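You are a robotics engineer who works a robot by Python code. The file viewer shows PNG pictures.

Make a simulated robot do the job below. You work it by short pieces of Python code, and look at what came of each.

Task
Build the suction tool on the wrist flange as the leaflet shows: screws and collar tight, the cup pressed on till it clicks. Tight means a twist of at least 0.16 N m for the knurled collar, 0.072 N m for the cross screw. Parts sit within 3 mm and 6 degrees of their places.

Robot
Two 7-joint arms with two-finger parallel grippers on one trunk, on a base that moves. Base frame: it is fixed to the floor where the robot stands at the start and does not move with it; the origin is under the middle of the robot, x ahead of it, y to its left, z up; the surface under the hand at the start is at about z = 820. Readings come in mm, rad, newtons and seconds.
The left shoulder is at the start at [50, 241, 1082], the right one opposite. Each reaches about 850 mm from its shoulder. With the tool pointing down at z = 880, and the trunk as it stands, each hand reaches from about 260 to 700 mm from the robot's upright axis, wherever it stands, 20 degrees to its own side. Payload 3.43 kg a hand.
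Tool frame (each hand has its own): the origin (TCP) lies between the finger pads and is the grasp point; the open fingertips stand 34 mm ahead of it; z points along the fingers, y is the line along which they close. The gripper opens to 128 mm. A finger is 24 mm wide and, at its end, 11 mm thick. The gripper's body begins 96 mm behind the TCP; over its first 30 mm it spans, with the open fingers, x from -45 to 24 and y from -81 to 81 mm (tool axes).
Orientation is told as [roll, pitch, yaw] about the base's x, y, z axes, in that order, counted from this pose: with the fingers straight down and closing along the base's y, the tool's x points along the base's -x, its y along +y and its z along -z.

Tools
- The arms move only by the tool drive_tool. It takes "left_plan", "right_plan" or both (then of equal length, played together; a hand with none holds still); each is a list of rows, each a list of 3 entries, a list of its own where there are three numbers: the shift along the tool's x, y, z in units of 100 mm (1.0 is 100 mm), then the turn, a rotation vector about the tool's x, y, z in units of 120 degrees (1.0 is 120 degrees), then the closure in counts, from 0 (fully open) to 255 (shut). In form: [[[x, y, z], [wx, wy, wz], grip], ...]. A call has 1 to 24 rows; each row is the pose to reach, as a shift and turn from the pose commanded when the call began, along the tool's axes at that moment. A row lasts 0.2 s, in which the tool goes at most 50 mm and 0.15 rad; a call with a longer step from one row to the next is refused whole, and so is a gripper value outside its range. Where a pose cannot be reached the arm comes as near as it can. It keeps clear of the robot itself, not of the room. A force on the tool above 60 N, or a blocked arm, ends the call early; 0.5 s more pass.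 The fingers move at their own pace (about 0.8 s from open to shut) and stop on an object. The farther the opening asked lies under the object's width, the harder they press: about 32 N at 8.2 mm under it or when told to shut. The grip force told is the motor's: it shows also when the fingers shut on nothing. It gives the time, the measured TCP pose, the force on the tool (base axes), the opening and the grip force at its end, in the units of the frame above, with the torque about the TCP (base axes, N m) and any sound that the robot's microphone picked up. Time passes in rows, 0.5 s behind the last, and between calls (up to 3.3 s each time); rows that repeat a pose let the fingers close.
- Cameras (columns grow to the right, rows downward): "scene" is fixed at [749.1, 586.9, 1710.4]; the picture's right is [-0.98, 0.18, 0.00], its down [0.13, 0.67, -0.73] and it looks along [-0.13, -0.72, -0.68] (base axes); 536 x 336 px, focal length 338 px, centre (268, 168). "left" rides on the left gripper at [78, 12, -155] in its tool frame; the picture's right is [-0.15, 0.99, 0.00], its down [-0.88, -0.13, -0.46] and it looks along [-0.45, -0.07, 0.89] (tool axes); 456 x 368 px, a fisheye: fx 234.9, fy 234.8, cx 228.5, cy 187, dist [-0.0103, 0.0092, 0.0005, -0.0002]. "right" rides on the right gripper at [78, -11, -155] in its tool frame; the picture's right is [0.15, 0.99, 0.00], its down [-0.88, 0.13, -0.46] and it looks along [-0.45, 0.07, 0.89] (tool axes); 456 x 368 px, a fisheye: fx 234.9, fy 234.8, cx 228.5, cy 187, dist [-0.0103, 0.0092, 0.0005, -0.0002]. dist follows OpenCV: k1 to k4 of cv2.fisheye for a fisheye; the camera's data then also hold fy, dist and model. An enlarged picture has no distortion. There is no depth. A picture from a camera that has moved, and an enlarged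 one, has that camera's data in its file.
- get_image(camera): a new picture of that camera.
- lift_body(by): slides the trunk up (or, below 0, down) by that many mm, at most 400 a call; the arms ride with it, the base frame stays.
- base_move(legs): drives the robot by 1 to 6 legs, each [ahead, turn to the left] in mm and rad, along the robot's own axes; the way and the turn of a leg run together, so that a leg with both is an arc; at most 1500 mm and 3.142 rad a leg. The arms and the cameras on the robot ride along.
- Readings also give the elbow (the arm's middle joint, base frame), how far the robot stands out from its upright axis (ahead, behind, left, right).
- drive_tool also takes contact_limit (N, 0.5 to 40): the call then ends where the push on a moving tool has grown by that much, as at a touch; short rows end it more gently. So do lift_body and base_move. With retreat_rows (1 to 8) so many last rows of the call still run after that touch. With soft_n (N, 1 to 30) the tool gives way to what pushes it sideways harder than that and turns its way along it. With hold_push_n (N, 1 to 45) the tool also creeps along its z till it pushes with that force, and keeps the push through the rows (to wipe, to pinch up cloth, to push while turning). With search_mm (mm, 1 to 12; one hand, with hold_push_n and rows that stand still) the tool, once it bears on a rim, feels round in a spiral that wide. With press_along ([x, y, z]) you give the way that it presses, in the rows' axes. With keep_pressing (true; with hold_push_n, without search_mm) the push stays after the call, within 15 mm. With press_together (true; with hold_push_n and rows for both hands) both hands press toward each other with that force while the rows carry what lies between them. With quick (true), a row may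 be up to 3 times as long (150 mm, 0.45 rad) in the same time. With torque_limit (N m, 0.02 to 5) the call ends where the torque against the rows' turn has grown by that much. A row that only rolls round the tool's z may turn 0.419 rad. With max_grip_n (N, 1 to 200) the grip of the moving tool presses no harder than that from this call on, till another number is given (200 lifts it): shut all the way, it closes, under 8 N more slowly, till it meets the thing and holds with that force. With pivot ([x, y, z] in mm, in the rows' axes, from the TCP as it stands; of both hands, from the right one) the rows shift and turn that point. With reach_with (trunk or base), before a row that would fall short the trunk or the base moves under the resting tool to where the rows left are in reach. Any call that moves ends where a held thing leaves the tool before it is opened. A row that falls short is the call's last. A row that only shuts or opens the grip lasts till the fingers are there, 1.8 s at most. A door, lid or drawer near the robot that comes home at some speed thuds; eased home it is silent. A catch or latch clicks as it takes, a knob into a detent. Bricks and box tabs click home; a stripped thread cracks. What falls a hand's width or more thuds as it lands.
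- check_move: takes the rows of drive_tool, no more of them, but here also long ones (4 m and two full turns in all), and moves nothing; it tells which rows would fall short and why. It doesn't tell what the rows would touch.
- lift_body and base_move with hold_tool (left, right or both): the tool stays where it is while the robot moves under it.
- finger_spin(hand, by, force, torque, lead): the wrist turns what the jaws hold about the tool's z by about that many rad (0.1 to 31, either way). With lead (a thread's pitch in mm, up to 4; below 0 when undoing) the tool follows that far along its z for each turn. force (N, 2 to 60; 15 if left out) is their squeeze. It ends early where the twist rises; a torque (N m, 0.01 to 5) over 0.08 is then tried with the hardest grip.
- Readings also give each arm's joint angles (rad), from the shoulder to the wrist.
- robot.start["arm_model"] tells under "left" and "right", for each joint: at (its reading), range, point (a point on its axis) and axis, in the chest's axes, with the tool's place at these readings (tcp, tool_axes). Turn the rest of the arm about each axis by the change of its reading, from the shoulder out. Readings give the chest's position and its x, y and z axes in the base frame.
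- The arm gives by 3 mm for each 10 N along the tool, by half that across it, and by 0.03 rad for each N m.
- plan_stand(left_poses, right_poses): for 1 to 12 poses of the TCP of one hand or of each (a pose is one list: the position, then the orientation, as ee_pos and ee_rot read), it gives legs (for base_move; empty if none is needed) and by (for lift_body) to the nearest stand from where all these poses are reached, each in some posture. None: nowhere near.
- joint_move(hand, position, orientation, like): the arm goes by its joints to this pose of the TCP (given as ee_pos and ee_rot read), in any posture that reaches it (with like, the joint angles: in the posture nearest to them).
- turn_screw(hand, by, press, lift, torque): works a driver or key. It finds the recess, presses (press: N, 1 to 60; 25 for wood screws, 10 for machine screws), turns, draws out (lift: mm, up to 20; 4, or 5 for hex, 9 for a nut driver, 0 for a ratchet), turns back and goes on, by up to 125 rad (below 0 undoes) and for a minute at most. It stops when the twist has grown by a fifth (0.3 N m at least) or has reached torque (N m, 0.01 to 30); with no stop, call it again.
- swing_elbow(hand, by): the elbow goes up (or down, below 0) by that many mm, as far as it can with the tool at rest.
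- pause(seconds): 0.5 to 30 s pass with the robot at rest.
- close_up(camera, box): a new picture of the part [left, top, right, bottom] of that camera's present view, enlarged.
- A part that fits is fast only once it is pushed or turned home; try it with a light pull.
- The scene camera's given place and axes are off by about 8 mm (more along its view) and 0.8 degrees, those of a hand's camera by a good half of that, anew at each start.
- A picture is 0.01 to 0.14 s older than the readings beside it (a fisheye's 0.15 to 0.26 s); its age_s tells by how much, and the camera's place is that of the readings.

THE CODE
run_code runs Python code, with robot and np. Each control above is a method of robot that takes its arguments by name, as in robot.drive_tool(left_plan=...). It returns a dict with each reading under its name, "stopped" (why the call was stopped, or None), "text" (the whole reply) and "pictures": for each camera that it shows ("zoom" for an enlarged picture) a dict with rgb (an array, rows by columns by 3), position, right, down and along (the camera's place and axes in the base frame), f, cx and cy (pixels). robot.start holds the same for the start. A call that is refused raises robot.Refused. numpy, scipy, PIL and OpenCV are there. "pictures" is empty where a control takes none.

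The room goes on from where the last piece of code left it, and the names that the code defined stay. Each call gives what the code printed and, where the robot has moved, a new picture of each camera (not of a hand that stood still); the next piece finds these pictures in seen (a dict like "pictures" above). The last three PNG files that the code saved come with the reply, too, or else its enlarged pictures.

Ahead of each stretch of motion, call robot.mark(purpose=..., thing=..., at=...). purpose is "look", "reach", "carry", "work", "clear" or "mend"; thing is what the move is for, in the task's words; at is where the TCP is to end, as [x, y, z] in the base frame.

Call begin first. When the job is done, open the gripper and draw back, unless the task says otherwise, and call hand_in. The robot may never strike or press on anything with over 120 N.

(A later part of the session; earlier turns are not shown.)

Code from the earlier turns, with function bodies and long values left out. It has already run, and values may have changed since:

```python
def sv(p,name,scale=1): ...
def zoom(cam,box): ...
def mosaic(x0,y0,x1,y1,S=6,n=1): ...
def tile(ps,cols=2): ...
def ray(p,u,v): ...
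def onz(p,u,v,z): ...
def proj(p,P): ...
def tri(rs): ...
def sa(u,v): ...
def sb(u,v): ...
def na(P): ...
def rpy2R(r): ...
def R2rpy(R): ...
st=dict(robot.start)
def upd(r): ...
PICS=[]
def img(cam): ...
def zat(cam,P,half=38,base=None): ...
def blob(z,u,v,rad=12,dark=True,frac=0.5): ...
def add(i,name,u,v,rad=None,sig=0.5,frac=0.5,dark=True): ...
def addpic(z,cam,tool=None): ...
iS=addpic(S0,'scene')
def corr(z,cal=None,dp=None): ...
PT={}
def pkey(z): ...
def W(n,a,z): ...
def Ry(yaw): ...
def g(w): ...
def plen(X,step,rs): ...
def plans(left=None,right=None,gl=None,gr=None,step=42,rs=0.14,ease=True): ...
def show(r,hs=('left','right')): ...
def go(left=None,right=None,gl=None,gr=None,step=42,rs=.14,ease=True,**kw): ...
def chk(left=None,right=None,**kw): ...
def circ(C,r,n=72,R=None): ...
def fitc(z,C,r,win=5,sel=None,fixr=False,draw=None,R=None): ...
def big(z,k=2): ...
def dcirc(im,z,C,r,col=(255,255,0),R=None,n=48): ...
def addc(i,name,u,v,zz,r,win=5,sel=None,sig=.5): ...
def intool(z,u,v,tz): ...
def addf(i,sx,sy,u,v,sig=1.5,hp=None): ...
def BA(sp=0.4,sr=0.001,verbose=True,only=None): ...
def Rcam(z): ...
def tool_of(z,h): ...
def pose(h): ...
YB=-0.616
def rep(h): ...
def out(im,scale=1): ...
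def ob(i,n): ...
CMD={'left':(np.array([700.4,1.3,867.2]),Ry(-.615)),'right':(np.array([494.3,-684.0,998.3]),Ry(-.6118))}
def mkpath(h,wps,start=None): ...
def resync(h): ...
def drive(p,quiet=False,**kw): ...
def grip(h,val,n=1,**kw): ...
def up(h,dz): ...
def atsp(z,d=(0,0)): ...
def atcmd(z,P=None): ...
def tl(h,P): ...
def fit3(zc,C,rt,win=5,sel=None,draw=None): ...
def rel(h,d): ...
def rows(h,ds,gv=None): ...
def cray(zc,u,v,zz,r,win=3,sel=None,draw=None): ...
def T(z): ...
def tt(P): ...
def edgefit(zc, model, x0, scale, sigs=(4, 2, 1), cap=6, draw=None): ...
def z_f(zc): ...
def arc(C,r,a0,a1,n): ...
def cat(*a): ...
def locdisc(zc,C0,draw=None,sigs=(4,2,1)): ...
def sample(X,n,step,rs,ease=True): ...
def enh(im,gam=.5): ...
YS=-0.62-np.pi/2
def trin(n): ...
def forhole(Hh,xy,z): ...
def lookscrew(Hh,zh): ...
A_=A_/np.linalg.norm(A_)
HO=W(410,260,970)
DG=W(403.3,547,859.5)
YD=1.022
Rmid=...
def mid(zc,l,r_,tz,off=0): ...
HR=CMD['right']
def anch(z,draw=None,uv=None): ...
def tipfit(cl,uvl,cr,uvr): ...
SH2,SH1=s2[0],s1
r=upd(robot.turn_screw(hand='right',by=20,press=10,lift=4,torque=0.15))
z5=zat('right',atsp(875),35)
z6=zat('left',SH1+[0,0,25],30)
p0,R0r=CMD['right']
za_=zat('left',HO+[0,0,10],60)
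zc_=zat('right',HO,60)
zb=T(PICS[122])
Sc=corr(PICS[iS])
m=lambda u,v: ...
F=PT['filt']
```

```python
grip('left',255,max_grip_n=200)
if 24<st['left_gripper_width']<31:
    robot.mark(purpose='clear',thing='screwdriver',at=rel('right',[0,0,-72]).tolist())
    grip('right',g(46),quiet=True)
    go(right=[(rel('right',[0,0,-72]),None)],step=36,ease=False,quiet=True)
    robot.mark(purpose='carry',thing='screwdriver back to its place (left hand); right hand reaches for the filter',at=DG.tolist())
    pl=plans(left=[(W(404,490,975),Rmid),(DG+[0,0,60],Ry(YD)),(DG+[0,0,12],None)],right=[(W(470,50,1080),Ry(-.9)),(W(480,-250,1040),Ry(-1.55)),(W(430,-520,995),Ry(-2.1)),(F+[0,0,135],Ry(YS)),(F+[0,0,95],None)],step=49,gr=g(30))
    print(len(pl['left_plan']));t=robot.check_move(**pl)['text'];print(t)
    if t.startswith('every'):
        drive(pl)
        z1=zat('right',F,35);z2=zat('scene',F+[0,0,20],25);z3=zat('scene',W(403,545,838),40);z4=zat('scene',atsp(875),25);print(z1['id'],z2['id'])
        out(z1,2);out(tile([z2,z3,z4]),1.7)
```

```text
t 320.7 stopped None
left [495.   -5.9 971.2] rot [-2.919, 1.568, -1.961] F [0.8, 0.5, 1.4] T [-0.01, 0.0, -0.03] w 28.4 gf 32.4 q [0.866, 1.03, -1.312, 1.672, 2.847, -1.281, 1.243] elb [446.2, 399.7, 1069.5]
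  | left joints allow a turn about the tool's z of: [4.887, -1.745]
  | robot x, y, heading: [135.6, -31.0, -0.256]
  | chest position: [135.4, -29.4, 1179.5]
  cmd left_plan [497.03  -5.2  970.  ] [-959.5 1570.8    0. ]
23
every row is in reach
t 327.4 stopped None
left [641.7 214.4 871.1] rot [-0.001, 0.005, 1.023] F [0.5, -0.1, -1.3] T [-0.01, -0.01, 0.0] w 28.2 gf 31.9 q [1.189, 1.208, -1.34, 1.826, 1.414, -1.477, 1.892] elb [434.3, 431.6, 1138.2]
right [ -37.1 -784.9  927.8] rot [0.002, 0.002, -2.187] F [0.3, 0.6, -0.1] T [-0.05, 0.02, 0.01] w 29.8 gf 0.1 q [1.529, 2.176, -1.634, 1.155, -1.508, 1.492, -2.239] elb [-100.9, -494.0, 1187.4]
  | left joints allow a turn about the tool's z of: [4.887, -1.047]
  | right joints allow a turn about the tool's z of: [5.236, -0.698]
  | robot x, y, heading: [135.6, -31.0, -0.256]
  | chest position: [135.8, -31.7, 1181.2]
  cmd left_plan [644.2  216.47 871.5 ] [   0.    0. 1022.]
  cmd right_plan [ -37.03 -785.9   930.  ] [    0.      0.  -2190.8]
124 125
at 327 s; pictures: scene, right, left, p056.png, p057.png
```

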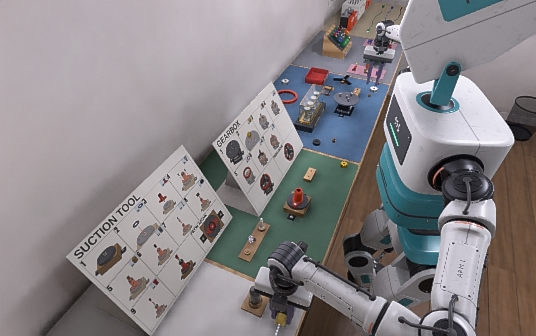

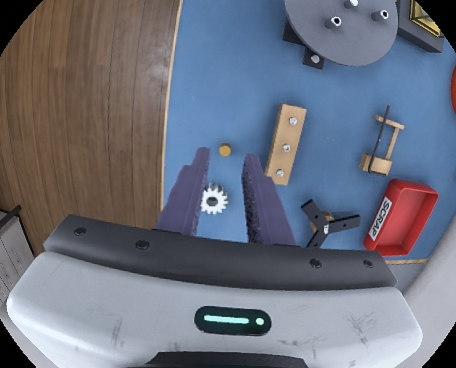

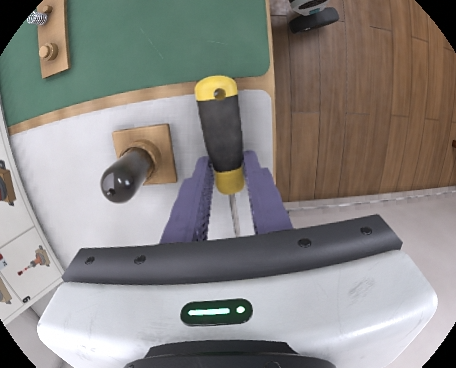

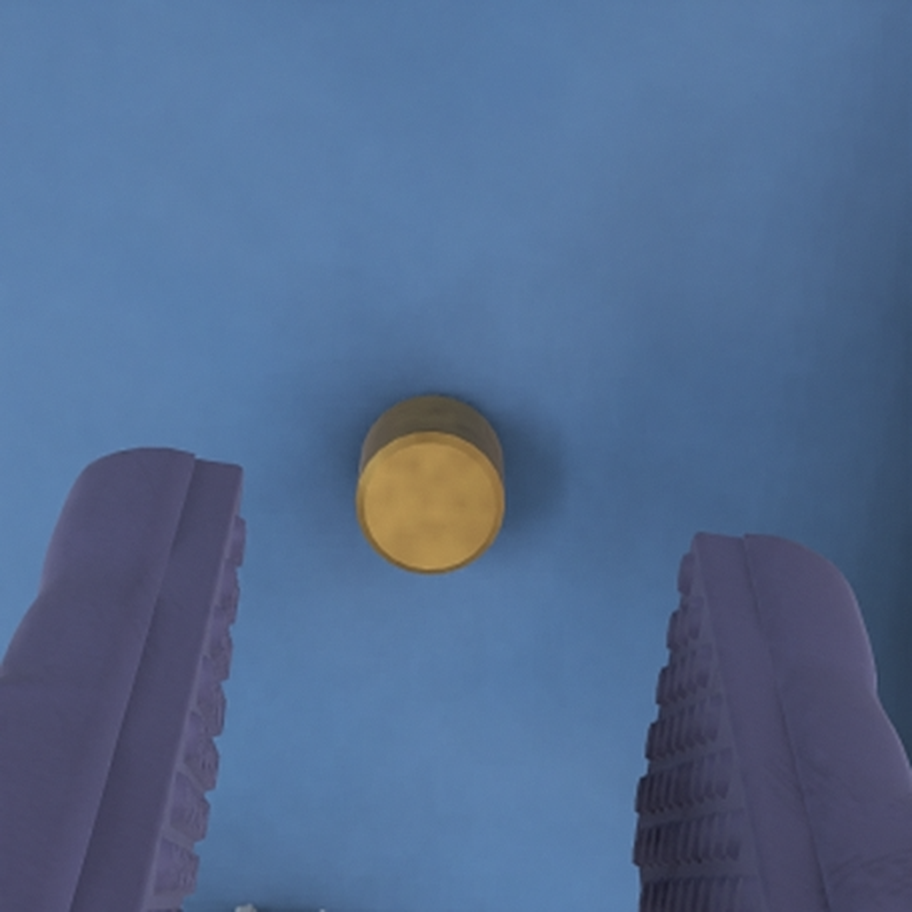

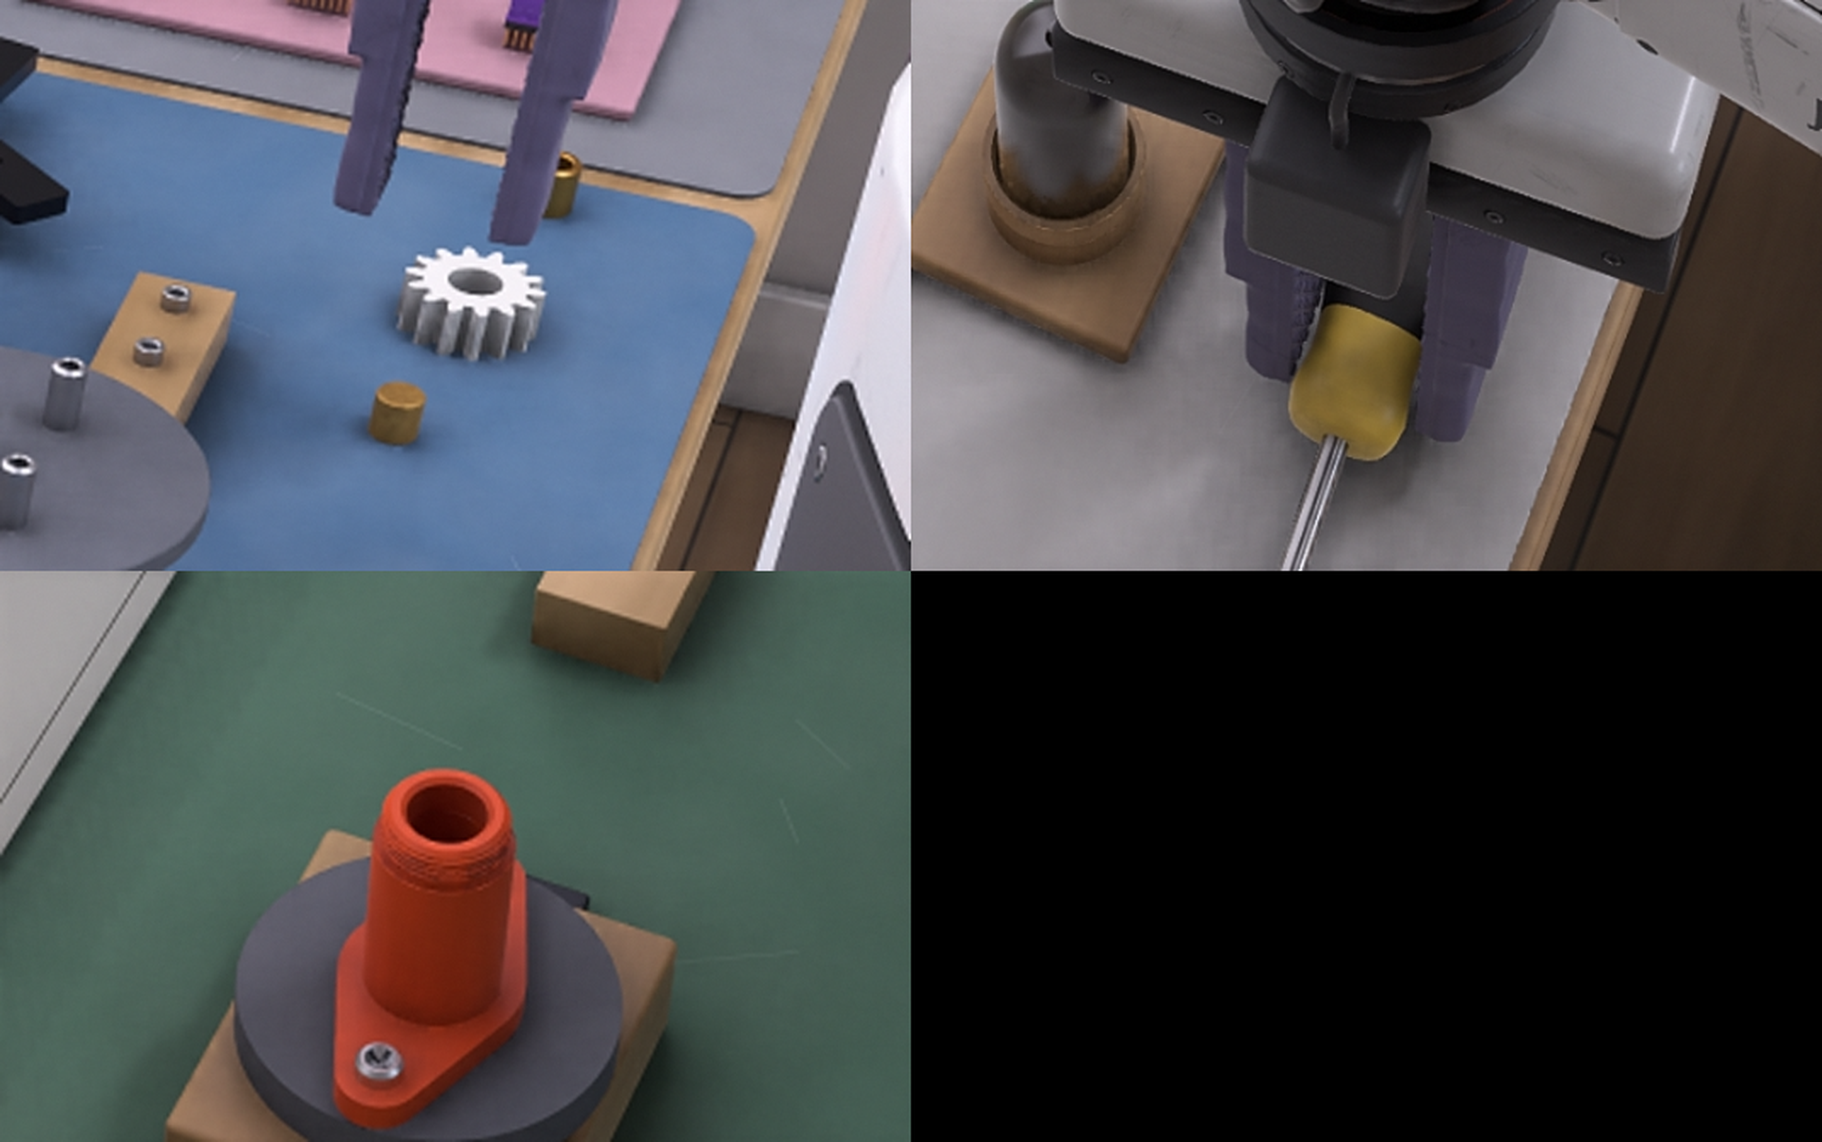

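```python
cr=corr(PICS[124]);cs=corr(PICS[125])
ft=tri([cray(cr,215.5,251.5,834,6.3,2),ray(cs,400/1.7,396/1.7)]);print('top',ft,fitc(cr,ft[0],7,2,[(0,180)]))
for hh_ in(12,14): print(hh_,fitc(cr,ft[0]-[0,0,hh_-.7],7,3,[(200,340)],True),fitc(cs,ft[0]-[0,0,hh_-.7],7,3,[(20,160)],True))
print(rep('right')[0])
drive(rows('left',[[0,0,z_] for z_ in(4,7.5,9.5,10.5,11.3,12,12.7,13.4,14)]),contact_limit=2.5)
robot.mark(purpose='clear',thing='screwdriver',at=up('left',70).tolist())
grip('left',g(46))
z3=zat('scene',W(403,545,838),40);out(z3,1.5)
```

```text
top (array([ -42.32, -794.44,  829.29]), array([0.55, 0.55])) (array([ -42.8 , -794.68,  829.29]), np.float64(6.513350506348637), np.float64(0.2533058944322202))
12 (array([ -43.05, -794.38,  817.99]), 7, np.float64(0.12481415332410106)) (array([ -41.62, -794.35,  817.99]), 7, np.float64(0.25393996245202677))
14 (array([ -43.35, -794.89,  815.99]), 7, np.float64(0.0283184843761276)) (array([ -43.34, -797.43,  815.99]), 7, np.float64(0.26389545705608164))
right true [ -36.43 -785.37  928.52] [    1.55    -0.03 -2188.33]
[ -36.43 -785.37  928.52]
t 329.3 stopped stopped in row 7 (left hand): the force on the tool changed by as much as was asked; the commanded pose now lies on the row's line, as far along as the tool got
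left [642.3 215.8 860. ] rot [-0.001, 0.005, 1.023] F [-1.0, -0.3, 0.9] T [0.03, -0.01, 0.03] w 28.2 gf 32.1 q [1.168, 1.203, -1.347, 1.815, 1.4, -1.454, 1.888] elb [434.7, 430.9, 1132.8]
  | left joints allow a turn about the tool's z of: [4.887, -1.047]
  | robot x, y, heading: [135.6, -31.0, -0.256]
  | chest position: [135.8, -31.7, 1181.2]
  | stopped in row 7 (left hand): the force on the tool changed by as much as was asked; the commanded pose now lies on the row's line, as far along as the tool got
  cmd left_plan [642.63 215.18 859.95] [  -1.57    5.46 1021.34]
t 329.8 stopped None
left [642.3 215.8 860. ] rot [-0.001, 0.005, 1.023] F [0.2, 0.1, 0.9] T [-0.01, 0.01, -0.01] w 46.2 gf 0.1 q [1.168, 1.203, -1.347, 1.815, 1.4, -1.454, 1.888] elb [434.7, 430.9, 1132.8]
  | left joints allow a turn about the tool's z of: [4.887, -1.047]
  | robot x, y, heading: [135.6, -31.0, -0.256]
  | chest position: [135.8, -31.7, 1181.2]
  cmd left_plan [642.63 215.18 859.95] [  -1.57    5.46 1021.34]
at 330 s; pictures: scene, left, p058.png
```

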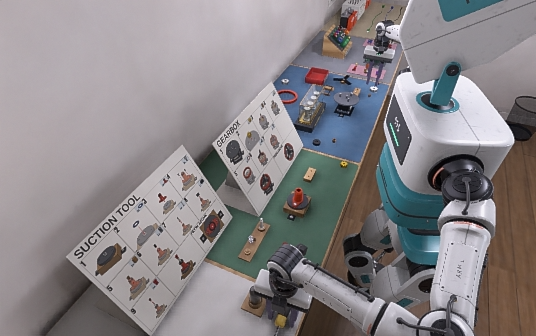

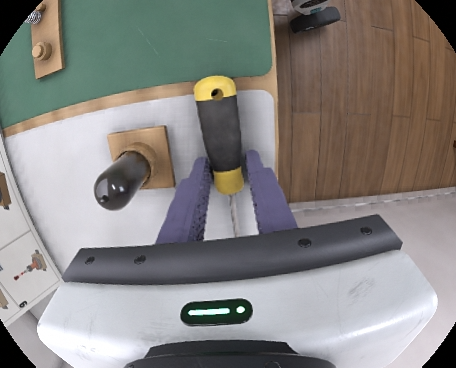

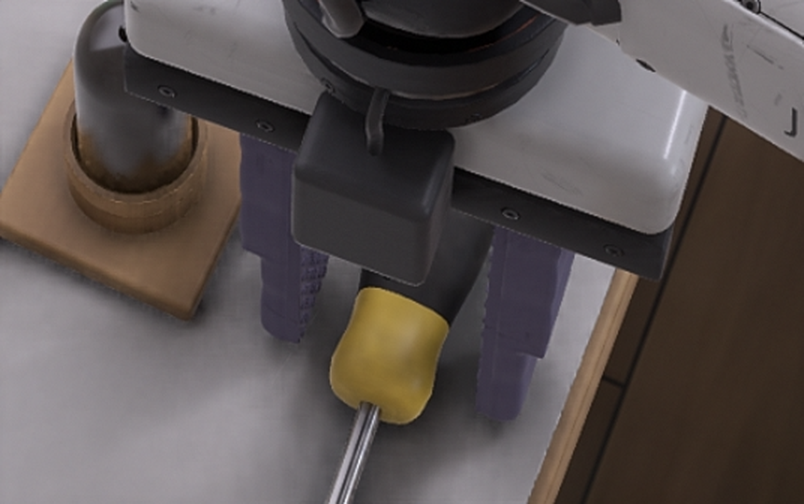

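```python
o,d=cray(cr,215.5,251.5,834,6.3,2);F=o+d*(833-o[2])/d[2];print(F)
Fc=F+(CMD['right'][0]-PICS[124]['tool'][0])
robot.mark(purpose='reach',thing='filter (right hand); spring (left hand)',at=(F+[0,0,28.5]).tolist())
go(left=[(up('left',70),None),(W(425,430,965),Ry(.5)),(W(550,368,950),Ry(-.45)),(PT['spr']+[0,0,75],Ry(YB)),(PT['spr']+[0,0,50],None)],right=[(Fc+[0,0,70],None),(Fc+[0,0,42],None)],gl=g(26))
z1=zat('right',F,35);z2=zat('scene',F+[0,0,10],18);z3=zat('left',PT['spr']-[0,0,8],38);print(z1['id'],z2['id'],z3['id'])
out(tile([z1,z3]),2);out(z2,2)
```

```text
[ -42.17 -793.06  833.  ]
t 333.4 stopped None
left [682.7 -38.7 899.1] rot [0.002, 0.0, -0.617] F [0.6, -0.4, -0.9] T [0.01, 0.02, -0.01] w 26.1 gf 0.1 q [1.37, 0.452, -1.408, 1.386, 1.379, -1.609, 0.56] elb [549.4, 231.7, 1129.9]
right [ -40.9 -792.9  875.1] rot [0.002, 0.003, -2.188] F [-0.2, -0.8, 0.4] T [-0.01, 0.0, -0.02] w 29.8 gf 0.1 q [1.613, 2.131, -1.826, 1.065, -1.48, 1.367, -2.288] elb [-91.4, -499.5, 1170.9]
  | left joints allow a turn about the tool's z of: [3.491, -2.443]
  | right joints allow a turn about the tool's z of: [5.236, -0.698]
  | robot x, y, heading: [135.6, -31.0, -0.256]
  | chest position: [135.8, -31.8, 1181.0]
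  cmd left_plan [682.98 -38.54 898.04] [   0.    0. -616.]
  cmd right_plan [ -42.78 -793.59  876.48] [    0.      0.  -2190.8]
129 130 131
at 333 s; pictures: scene, right, left, p059.png, p060.png
```

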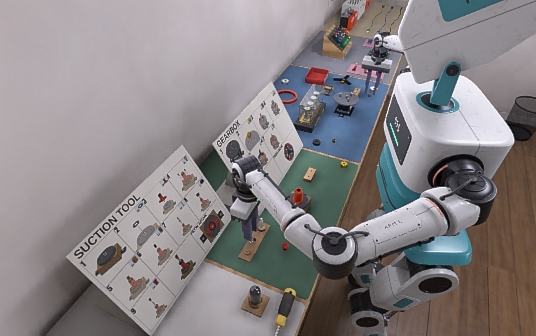

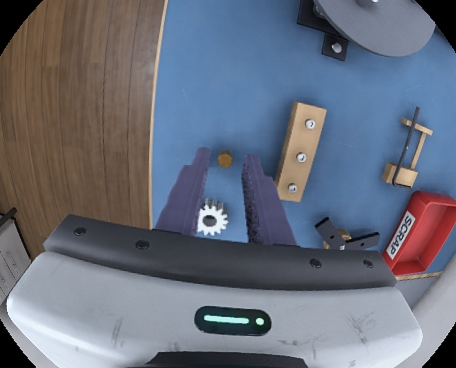

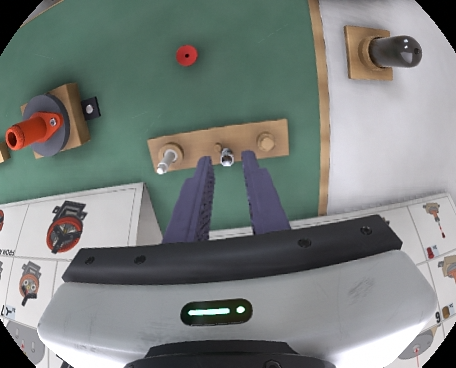

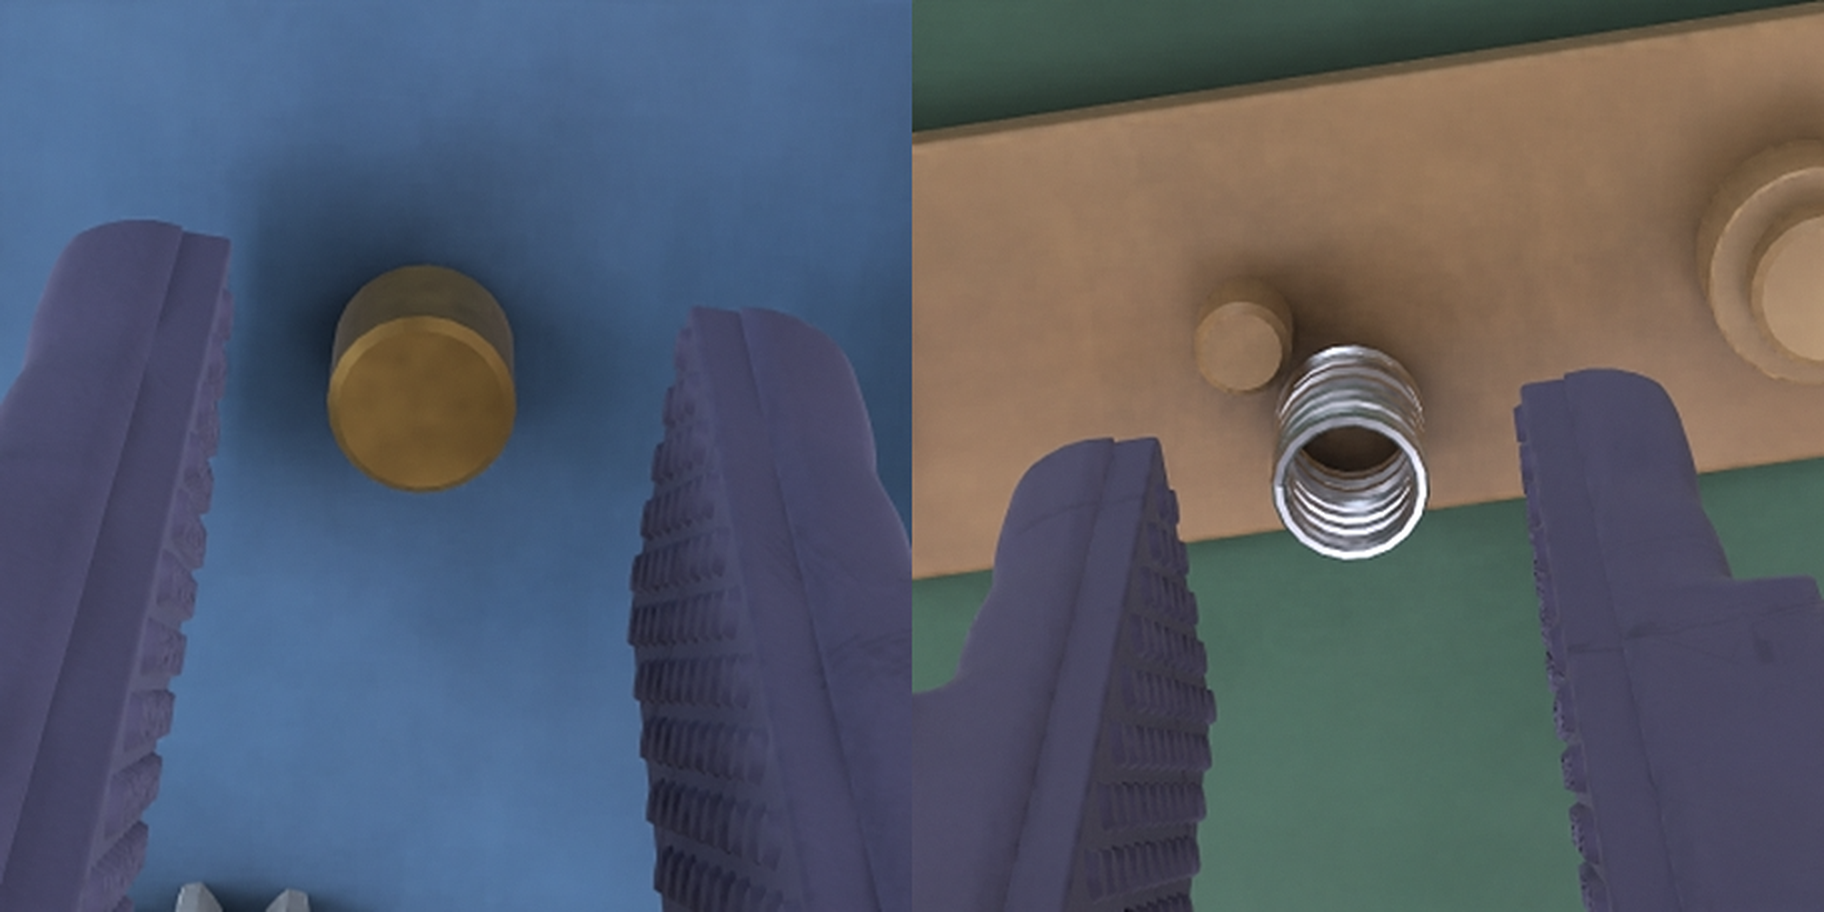

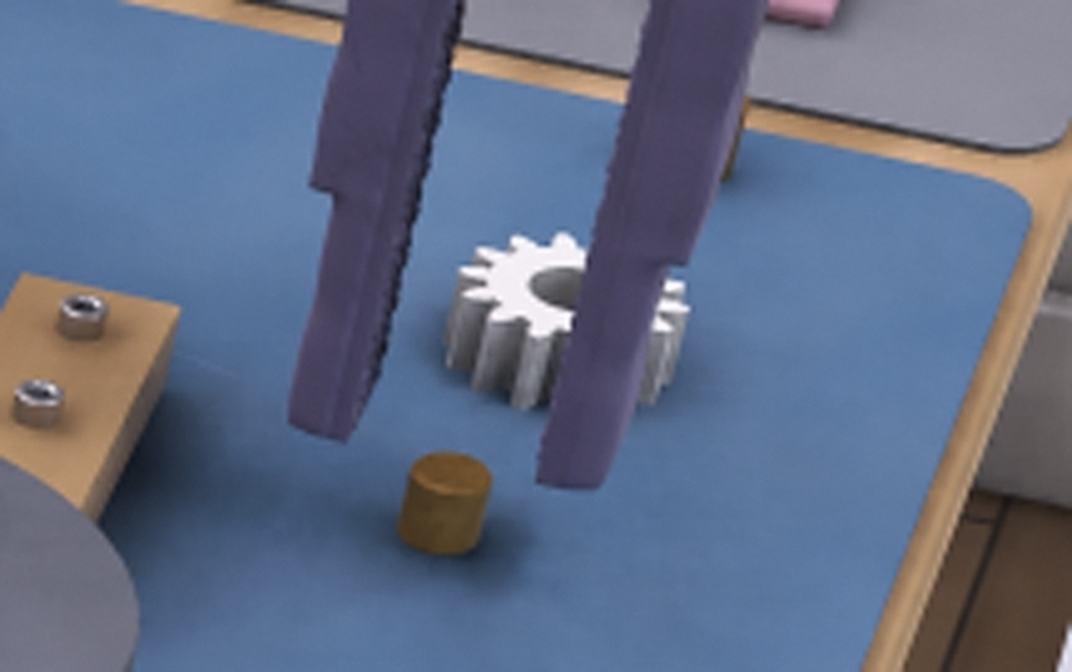

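```python
def anchor_scene(cs,hz,uvs):
    p,R=hz['tool'];w=hz['w'];sh=[]
    for (sx,sy),uv in uvs.items():
        Q=p+R@[sx*11.75,sy*(w/2+1.15),34.1];o,d=ray(cs,*uv);sh.append((Q-o)-d*((Q-o)@d))
    cs=dict(cs);cs['position']=cs['position']+np.mean(sh,0);print('shift',sh);return cs
cr=corr(PICS[129]);cs=anchor_scene(corr(PICS[130]),PICS[129],{(1,1):(348/2,442/2),(1,-1):(537/2,483/2)})
ft=tri([cray(cr,211,202,832,6.4,2,[(0,180)]),ray(cs,450/2,476/2)]);p,R=PICS[129]['tool'];print(ft,R.T@(ft[0]-p))
fr=fitc(cr,ft[0],6.4,2,[(0,180)]);print(fr)
fb=tri([ray(cr,*proj(cr,fitc(cr,ft[0]-[0,0,11],fr[1],3,[(200,340)],True)[0])),ray(cs,*proj(cs,fitc(cs,ft[0]-[0,0,11],fr[1],3,[(20,160)],True)[0]))]);print(fb,R.T@(fb[0]-p))
zc=T(PICS[131]);sp_=fitc(zc,onz(zc,(1351-912)/2,489/2,-51),6,2.5,[(0,180)]);print('spring',tt(sp_[0]),sp_[1:],'peg',tt(onz(zc,(1240-912)/2,346/2,-51-14.3)))
p,R=PICS[131]['tool'];print(R.T@(PT['spr']-p),R.T@(PT['peg']-p),tt(fitc(zc,sp_[0]-[0,0,21],sp_[1],4,[(230,320)],True)[0]))
```

```text
shift [array([-1.54,  0.47,  0.63]), array([-1.87,  0.66,  0.68])]
(array([ -44.03, -794.03,  830.26]), array([0.22, 0.22])) [-2.08 -0.65 43.95]
(array([ -44.22, -793.92,  830.26]), np.float64(6.923641907581235), np.float64(0.08132086396793639))
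(array([ -43.87, -793.96,  819.22]), array([0.31, 0.31])) [-1.95 -0.58 54.99]
spring [-0.55 -0.71 51.  ] (np.float64(6.372633419578627), np.float64(0.031285438016072656)) peg [ 8.78 -9.21 65.3 ]
[-0.16  0.48 50.22] [ 8.91 -7.78 64.3 ] [-0.99 -0.75 72.  ]
at 333 s; pictures: none, as the robot has not moved
```

```python
go(right=[(rel('right',[-2.1,-.7,15.5]),None)],left=[(rel('left',[-.6,-.8,12]),None),(rel('left',[-.6,-.8,27]),None)],step=10,quiet=True)
z2=zat('scene',F+[0,0,5],18)
grip('right',255,max_grip_n=12)
TB=np.array([503.6,-153.6,903.6])
if 11<st['right_gripper_width']<15:
    robot.mark(purpose='carry',thing='filter',at=(TB+[0,0,35]).tolist())
    go(right=[(up('right',90),None),(W(415,-560,990),None),(W(470,-250,1010),Ry(-2.1)),(W(498,100,985),Ry(-1.92)),(TB+[0,0,68],Ry(-1.9)),(TB+[0,0,46],None)],step=48)
    z1=zat('right',atsp(880),55);z3=zat('right',TB,28);z4=zat('scene',TB,18);print(z1['id'],z3['id'],z4['id'])
    out(tile([z1,z3]),2);out(tile([z2,z4]),1.75)
```

```text
t 336.5 stopped None
right [ -41.7 -794.3  859.2] rot [0.003, 0.003, -2.186] F [0.8, -0.5, 0.0] T [-0.04, -0.01, 0.01] w 12.5 gf 10.2 q [1.642, 2.119, -1.888, 1.037, -1.468, 1.33, -2.302] elb [-85.5, -506.3, 1164.2]
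  | right joints allow a turn about the tool's z of: [5.411, -0.698]
  | robot x, y, heading: [135.6, -31.0, -0.256]
  | chest position: [135.8, -31.7, 1181.0]
  cmd right_plan [ -44.57 -794.89  860.98] [    0.      0.  -2190.8]
t 341.5 stopped None
right [ 503.2 -150.7  949.6] rot [0.003, -0.002, -1.898] F [-0.6, 0.1, 0.1] T [-0.01, -0.01, 0.0] w 12.4 gf 11.5 q [1.464, 0.314, -1.452, 1.843, -1.648, 1.681, 0.016] elb [392.6, -429.8, 1153.7]
  | right joints allow a turn about the tool's z of: [2.967, -2.967]
  | robot x, y, heading: [135.6, -31.0, -0.256]
  | chest position: [135.4, -31.4, 1185.1]
  cmd right_plan [ 503.6 -153.6  949.6] [    0.     0. -1900.]
133 134 135
at 341 s; pictures: scene, right, left, p061.png, p062.png
```

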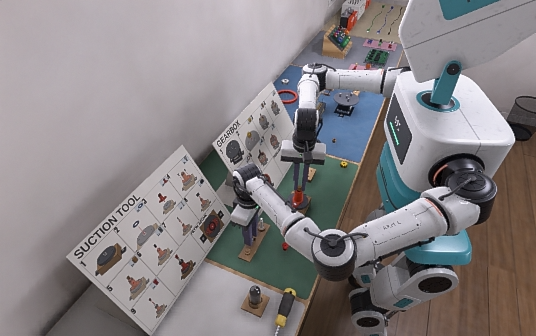

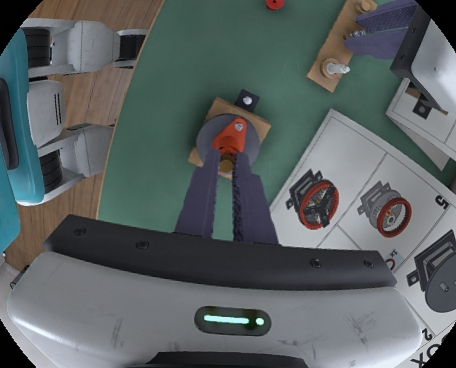

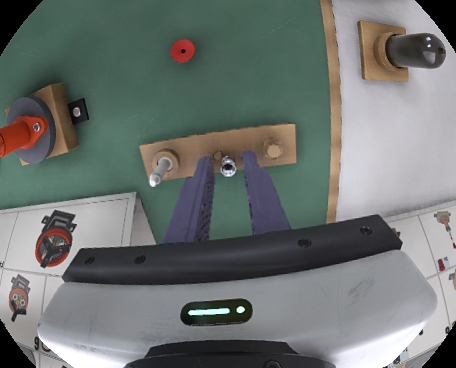

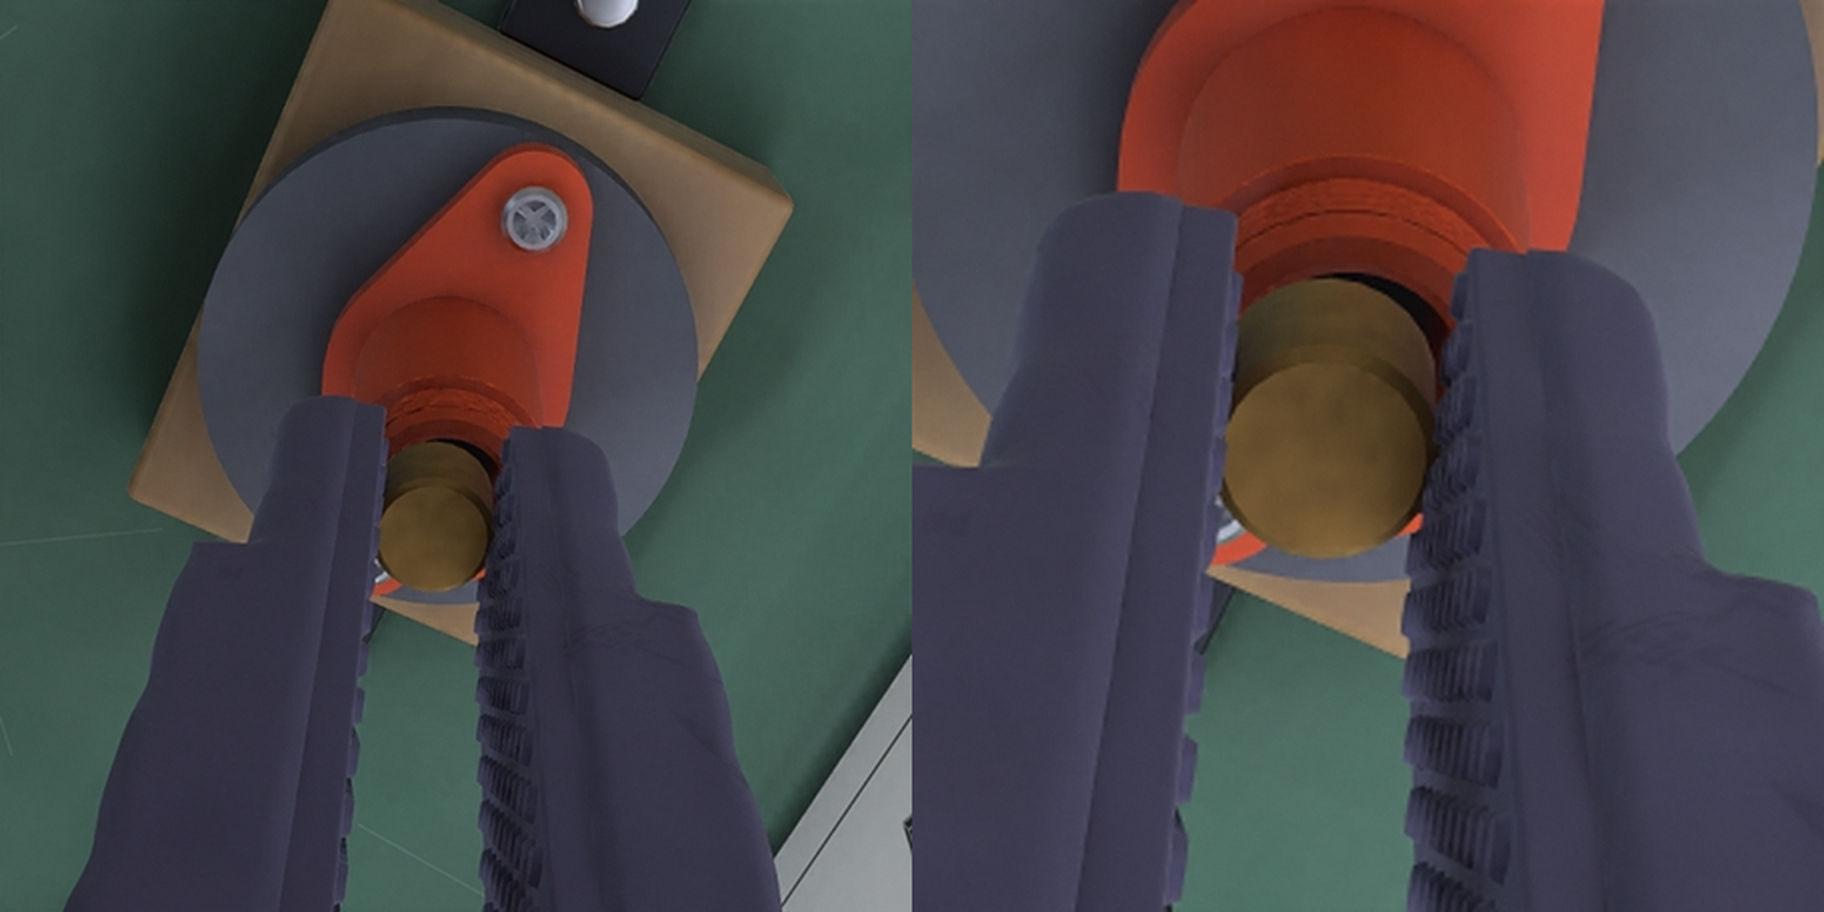

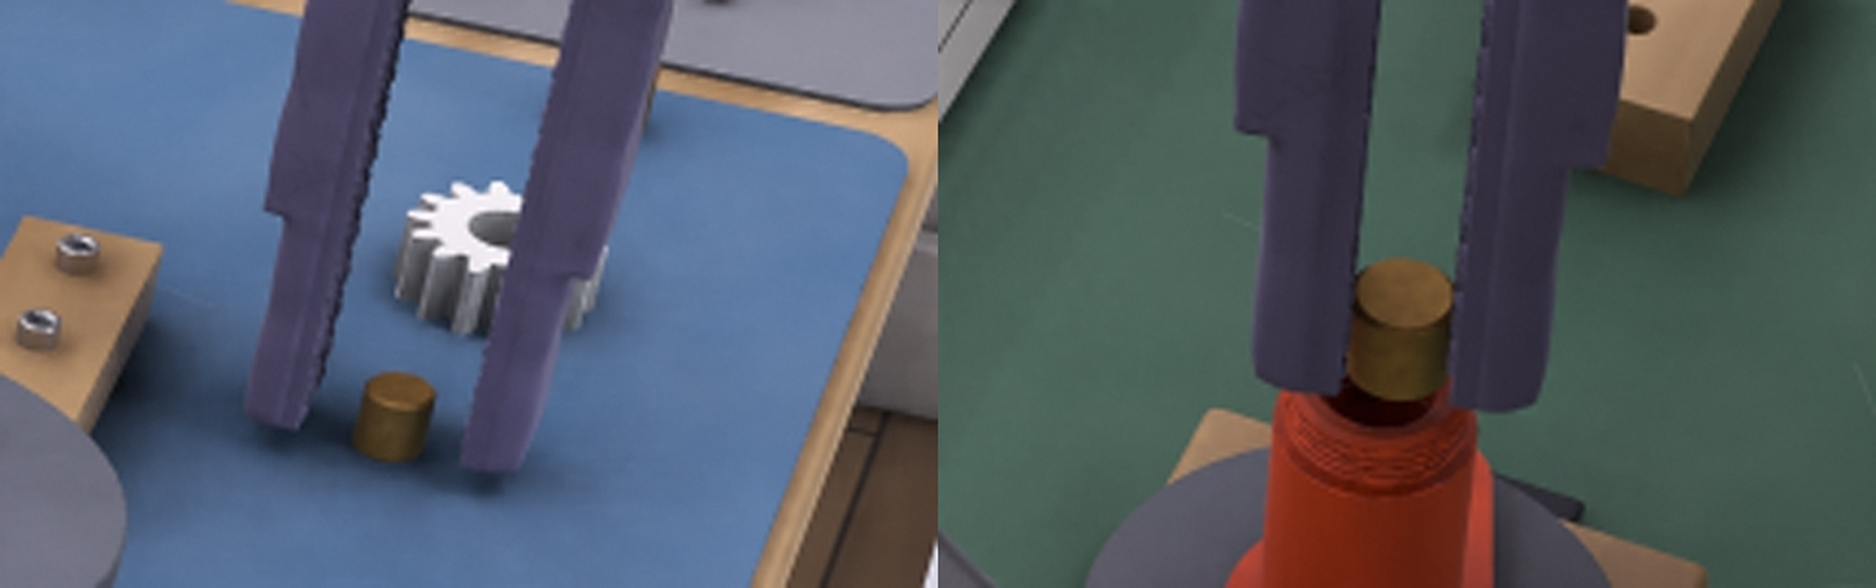

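```python
# tube top from the clear views
for i in(120,115):
    c_=anch(PICS[i]);cs=corr(PICS[127]);print(i,tri([cray(c_,*proj(c_,TB),903.6,8.4,1.5,[(0,180)]),cray(cs,*proj(cs,TB),903.6,8.3,2,[(180,360)])]),fitc(c_,TB-[0,0,1],7.4,2,[(180,360)]))
cr=anch(PICS[133]);sh=cr['position']-corr(PICS[133])['position'];c3=corr(PICS[134]);c3['position']=c3['position']+sh;cs=corr(PICS[135]);i1=big(PICS[134]);i2=big(PICS[135],3)
ft=tri([cray(c3,(1327-912)/2,462/2,922,6.2,2,[(30,150),(220,320)],i1),cray(cs,(1403-938)/1.75,293/1.75,922,6.6,2,[(30,150),(220,320)],i2)]);print('filter top',ft)
fb=tri([ray(c3,*proj(c3,fitc(c3,ft[0]-[0,0,12],6.9,4,[(210,330)],True,i1)[0])),ray(cs,*proj(cs,fitc(cs,ft[0]-[0,0,12],6.9,4,[(20,160)],True,i2)[0]))]);print('filter foot',fb)
dcirc(i1,c3,TB-[0,0,1],7.45,(0,255,255));dcirc(i2,cs,TB,8.3,(0,255,255))
p,R=PICS[133]['tool'];print('tcp',p+sh)
out(tile([i1[100:700,150:750],i2[300:900,500:1100]]),1.5)
```

```text
right shift [0.23 2.21 1.74] 3.199168705076973
120 (array([ 503.36, -153.3 ,  903.77]), array([0.01, 0.01])) (array([ 503.38, -153.3 ,  902.6 ]), np.float64(7.512140570869019), np.float64(0.02449430939411963))
right shift [ 0.18  1.6  -0.44] 3.351867152820644
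115 (array([ 503.36, -153.47,  903.63]), array([0.06, 0.06])) (array([ 503.38, -153.48,  902.6 ]), np.float64(7.44994054763948), np.float64(0.006366992518035919))
right shift [-0.24 -0.22 -0.87] 3.0083025696149965
filter top (array([ 502.26, -150.45,  923.02]), array([0.14, 0.14]))
filter foot (array([ 502.33, -150.21,  910.98]), array([0.13, 0.13]))
tcp [ 502.16 -150.99  947.54]
at 341 s; pictures: p063.png
```

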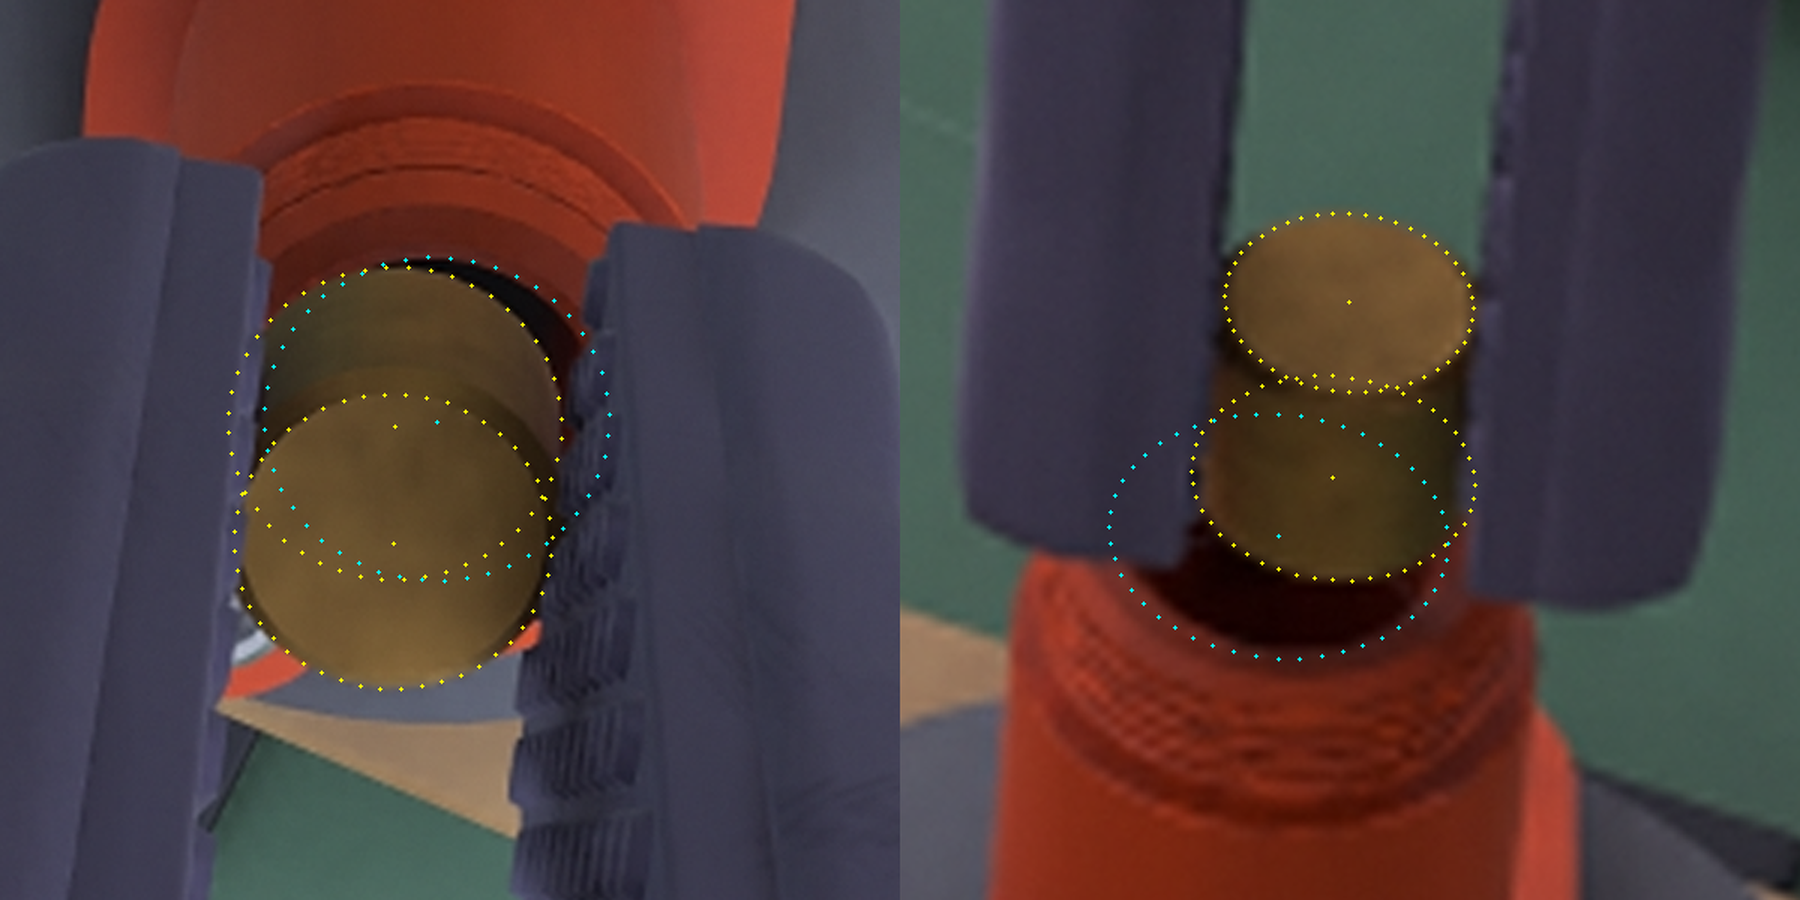

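```python
TB=np.array([503.37,-153.4,903.7])
go(right=[(CMD['right'][0]+[1.05,-3.0,-5],None)],step=4)
def lookf(zt):
    z1=zat('right',atsp(880),55);z3=zat('right',TB,28);z4=zat('scene',TB,18)
    cr=anch(z1);sh=cr['position']-corr(z1)['position'];c3=corr(z3);c3['position']=c3['position']+sh;cs=corr(z4);i1=big(z3);i2=big(z4,3)
    P0=np.r_[TB[:2],zt]
    ft=tri([cray(c3,*proj(c3,P0),zt,6.2,5,[(30,150),(220,320)],i1),cray(cs,*proj(cs,P0),zt,6.2,3,[(30,150),(220,320)],i2)]);print('filter top',ft)
    fb=tri([ray(c3,*proj(c3,fitc(c3,ft[0]-[0,0,12],6.9,4,[(210,330)],True,i1)[0])),ray(cs,*proj(cs,fitc(cs,ft[0]-[0,0,12],6.9,3,[(20,160)],True,i2)[0]))]);print('filter foot',fb)
    dcirc(i1,c3,TB-[0,0,1],7.45,(0,255,255));dcirc(i2,cs,TB,8.3,(0,255,255));print('tcp',z1['tool'][0]+sh)
    out(tile([i1[100:700,150:750],i2[200:800,500:1100]]),1.5)
lookf(918)
```

```text
t 342.1 stopped None
right [ 504.6 -154.8  944.5] rot [0.003, 0.001, -1.896] F [0.8, 0.9, 0.2] T [-0.03, -0.02, 0.0] w 12.4 gf 10.8 q [1.457, 0.326, -1.459, 1.843, -1.66, 1.672, 0.002] elb [391.5, -434.7, 1153.3]
  | right joints allow a turn about the tool's z of: [2.967, -2.967]
  | robot x, y, heading: [135.6, -31.0, -0.256]
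  | chest position: [135.4, -31.6, 1185.1]
  cmd right_plan [ 504.65 -156.6   944.6 ] [    0.     0. -1900.]
right shift [ 1.32  1.21 -1.12] 3.133965112997549
filter top (array([ 504.88, -152.28,  920.89]), array([0.12, 0.12]))
filter foot (array([ 504.95, -152.11,  908.98]), array([0.14, 0.14]))
tcp [ 504.36 -153.48  943.54]
at 342 s; pictures: scene, right, p064.png
```

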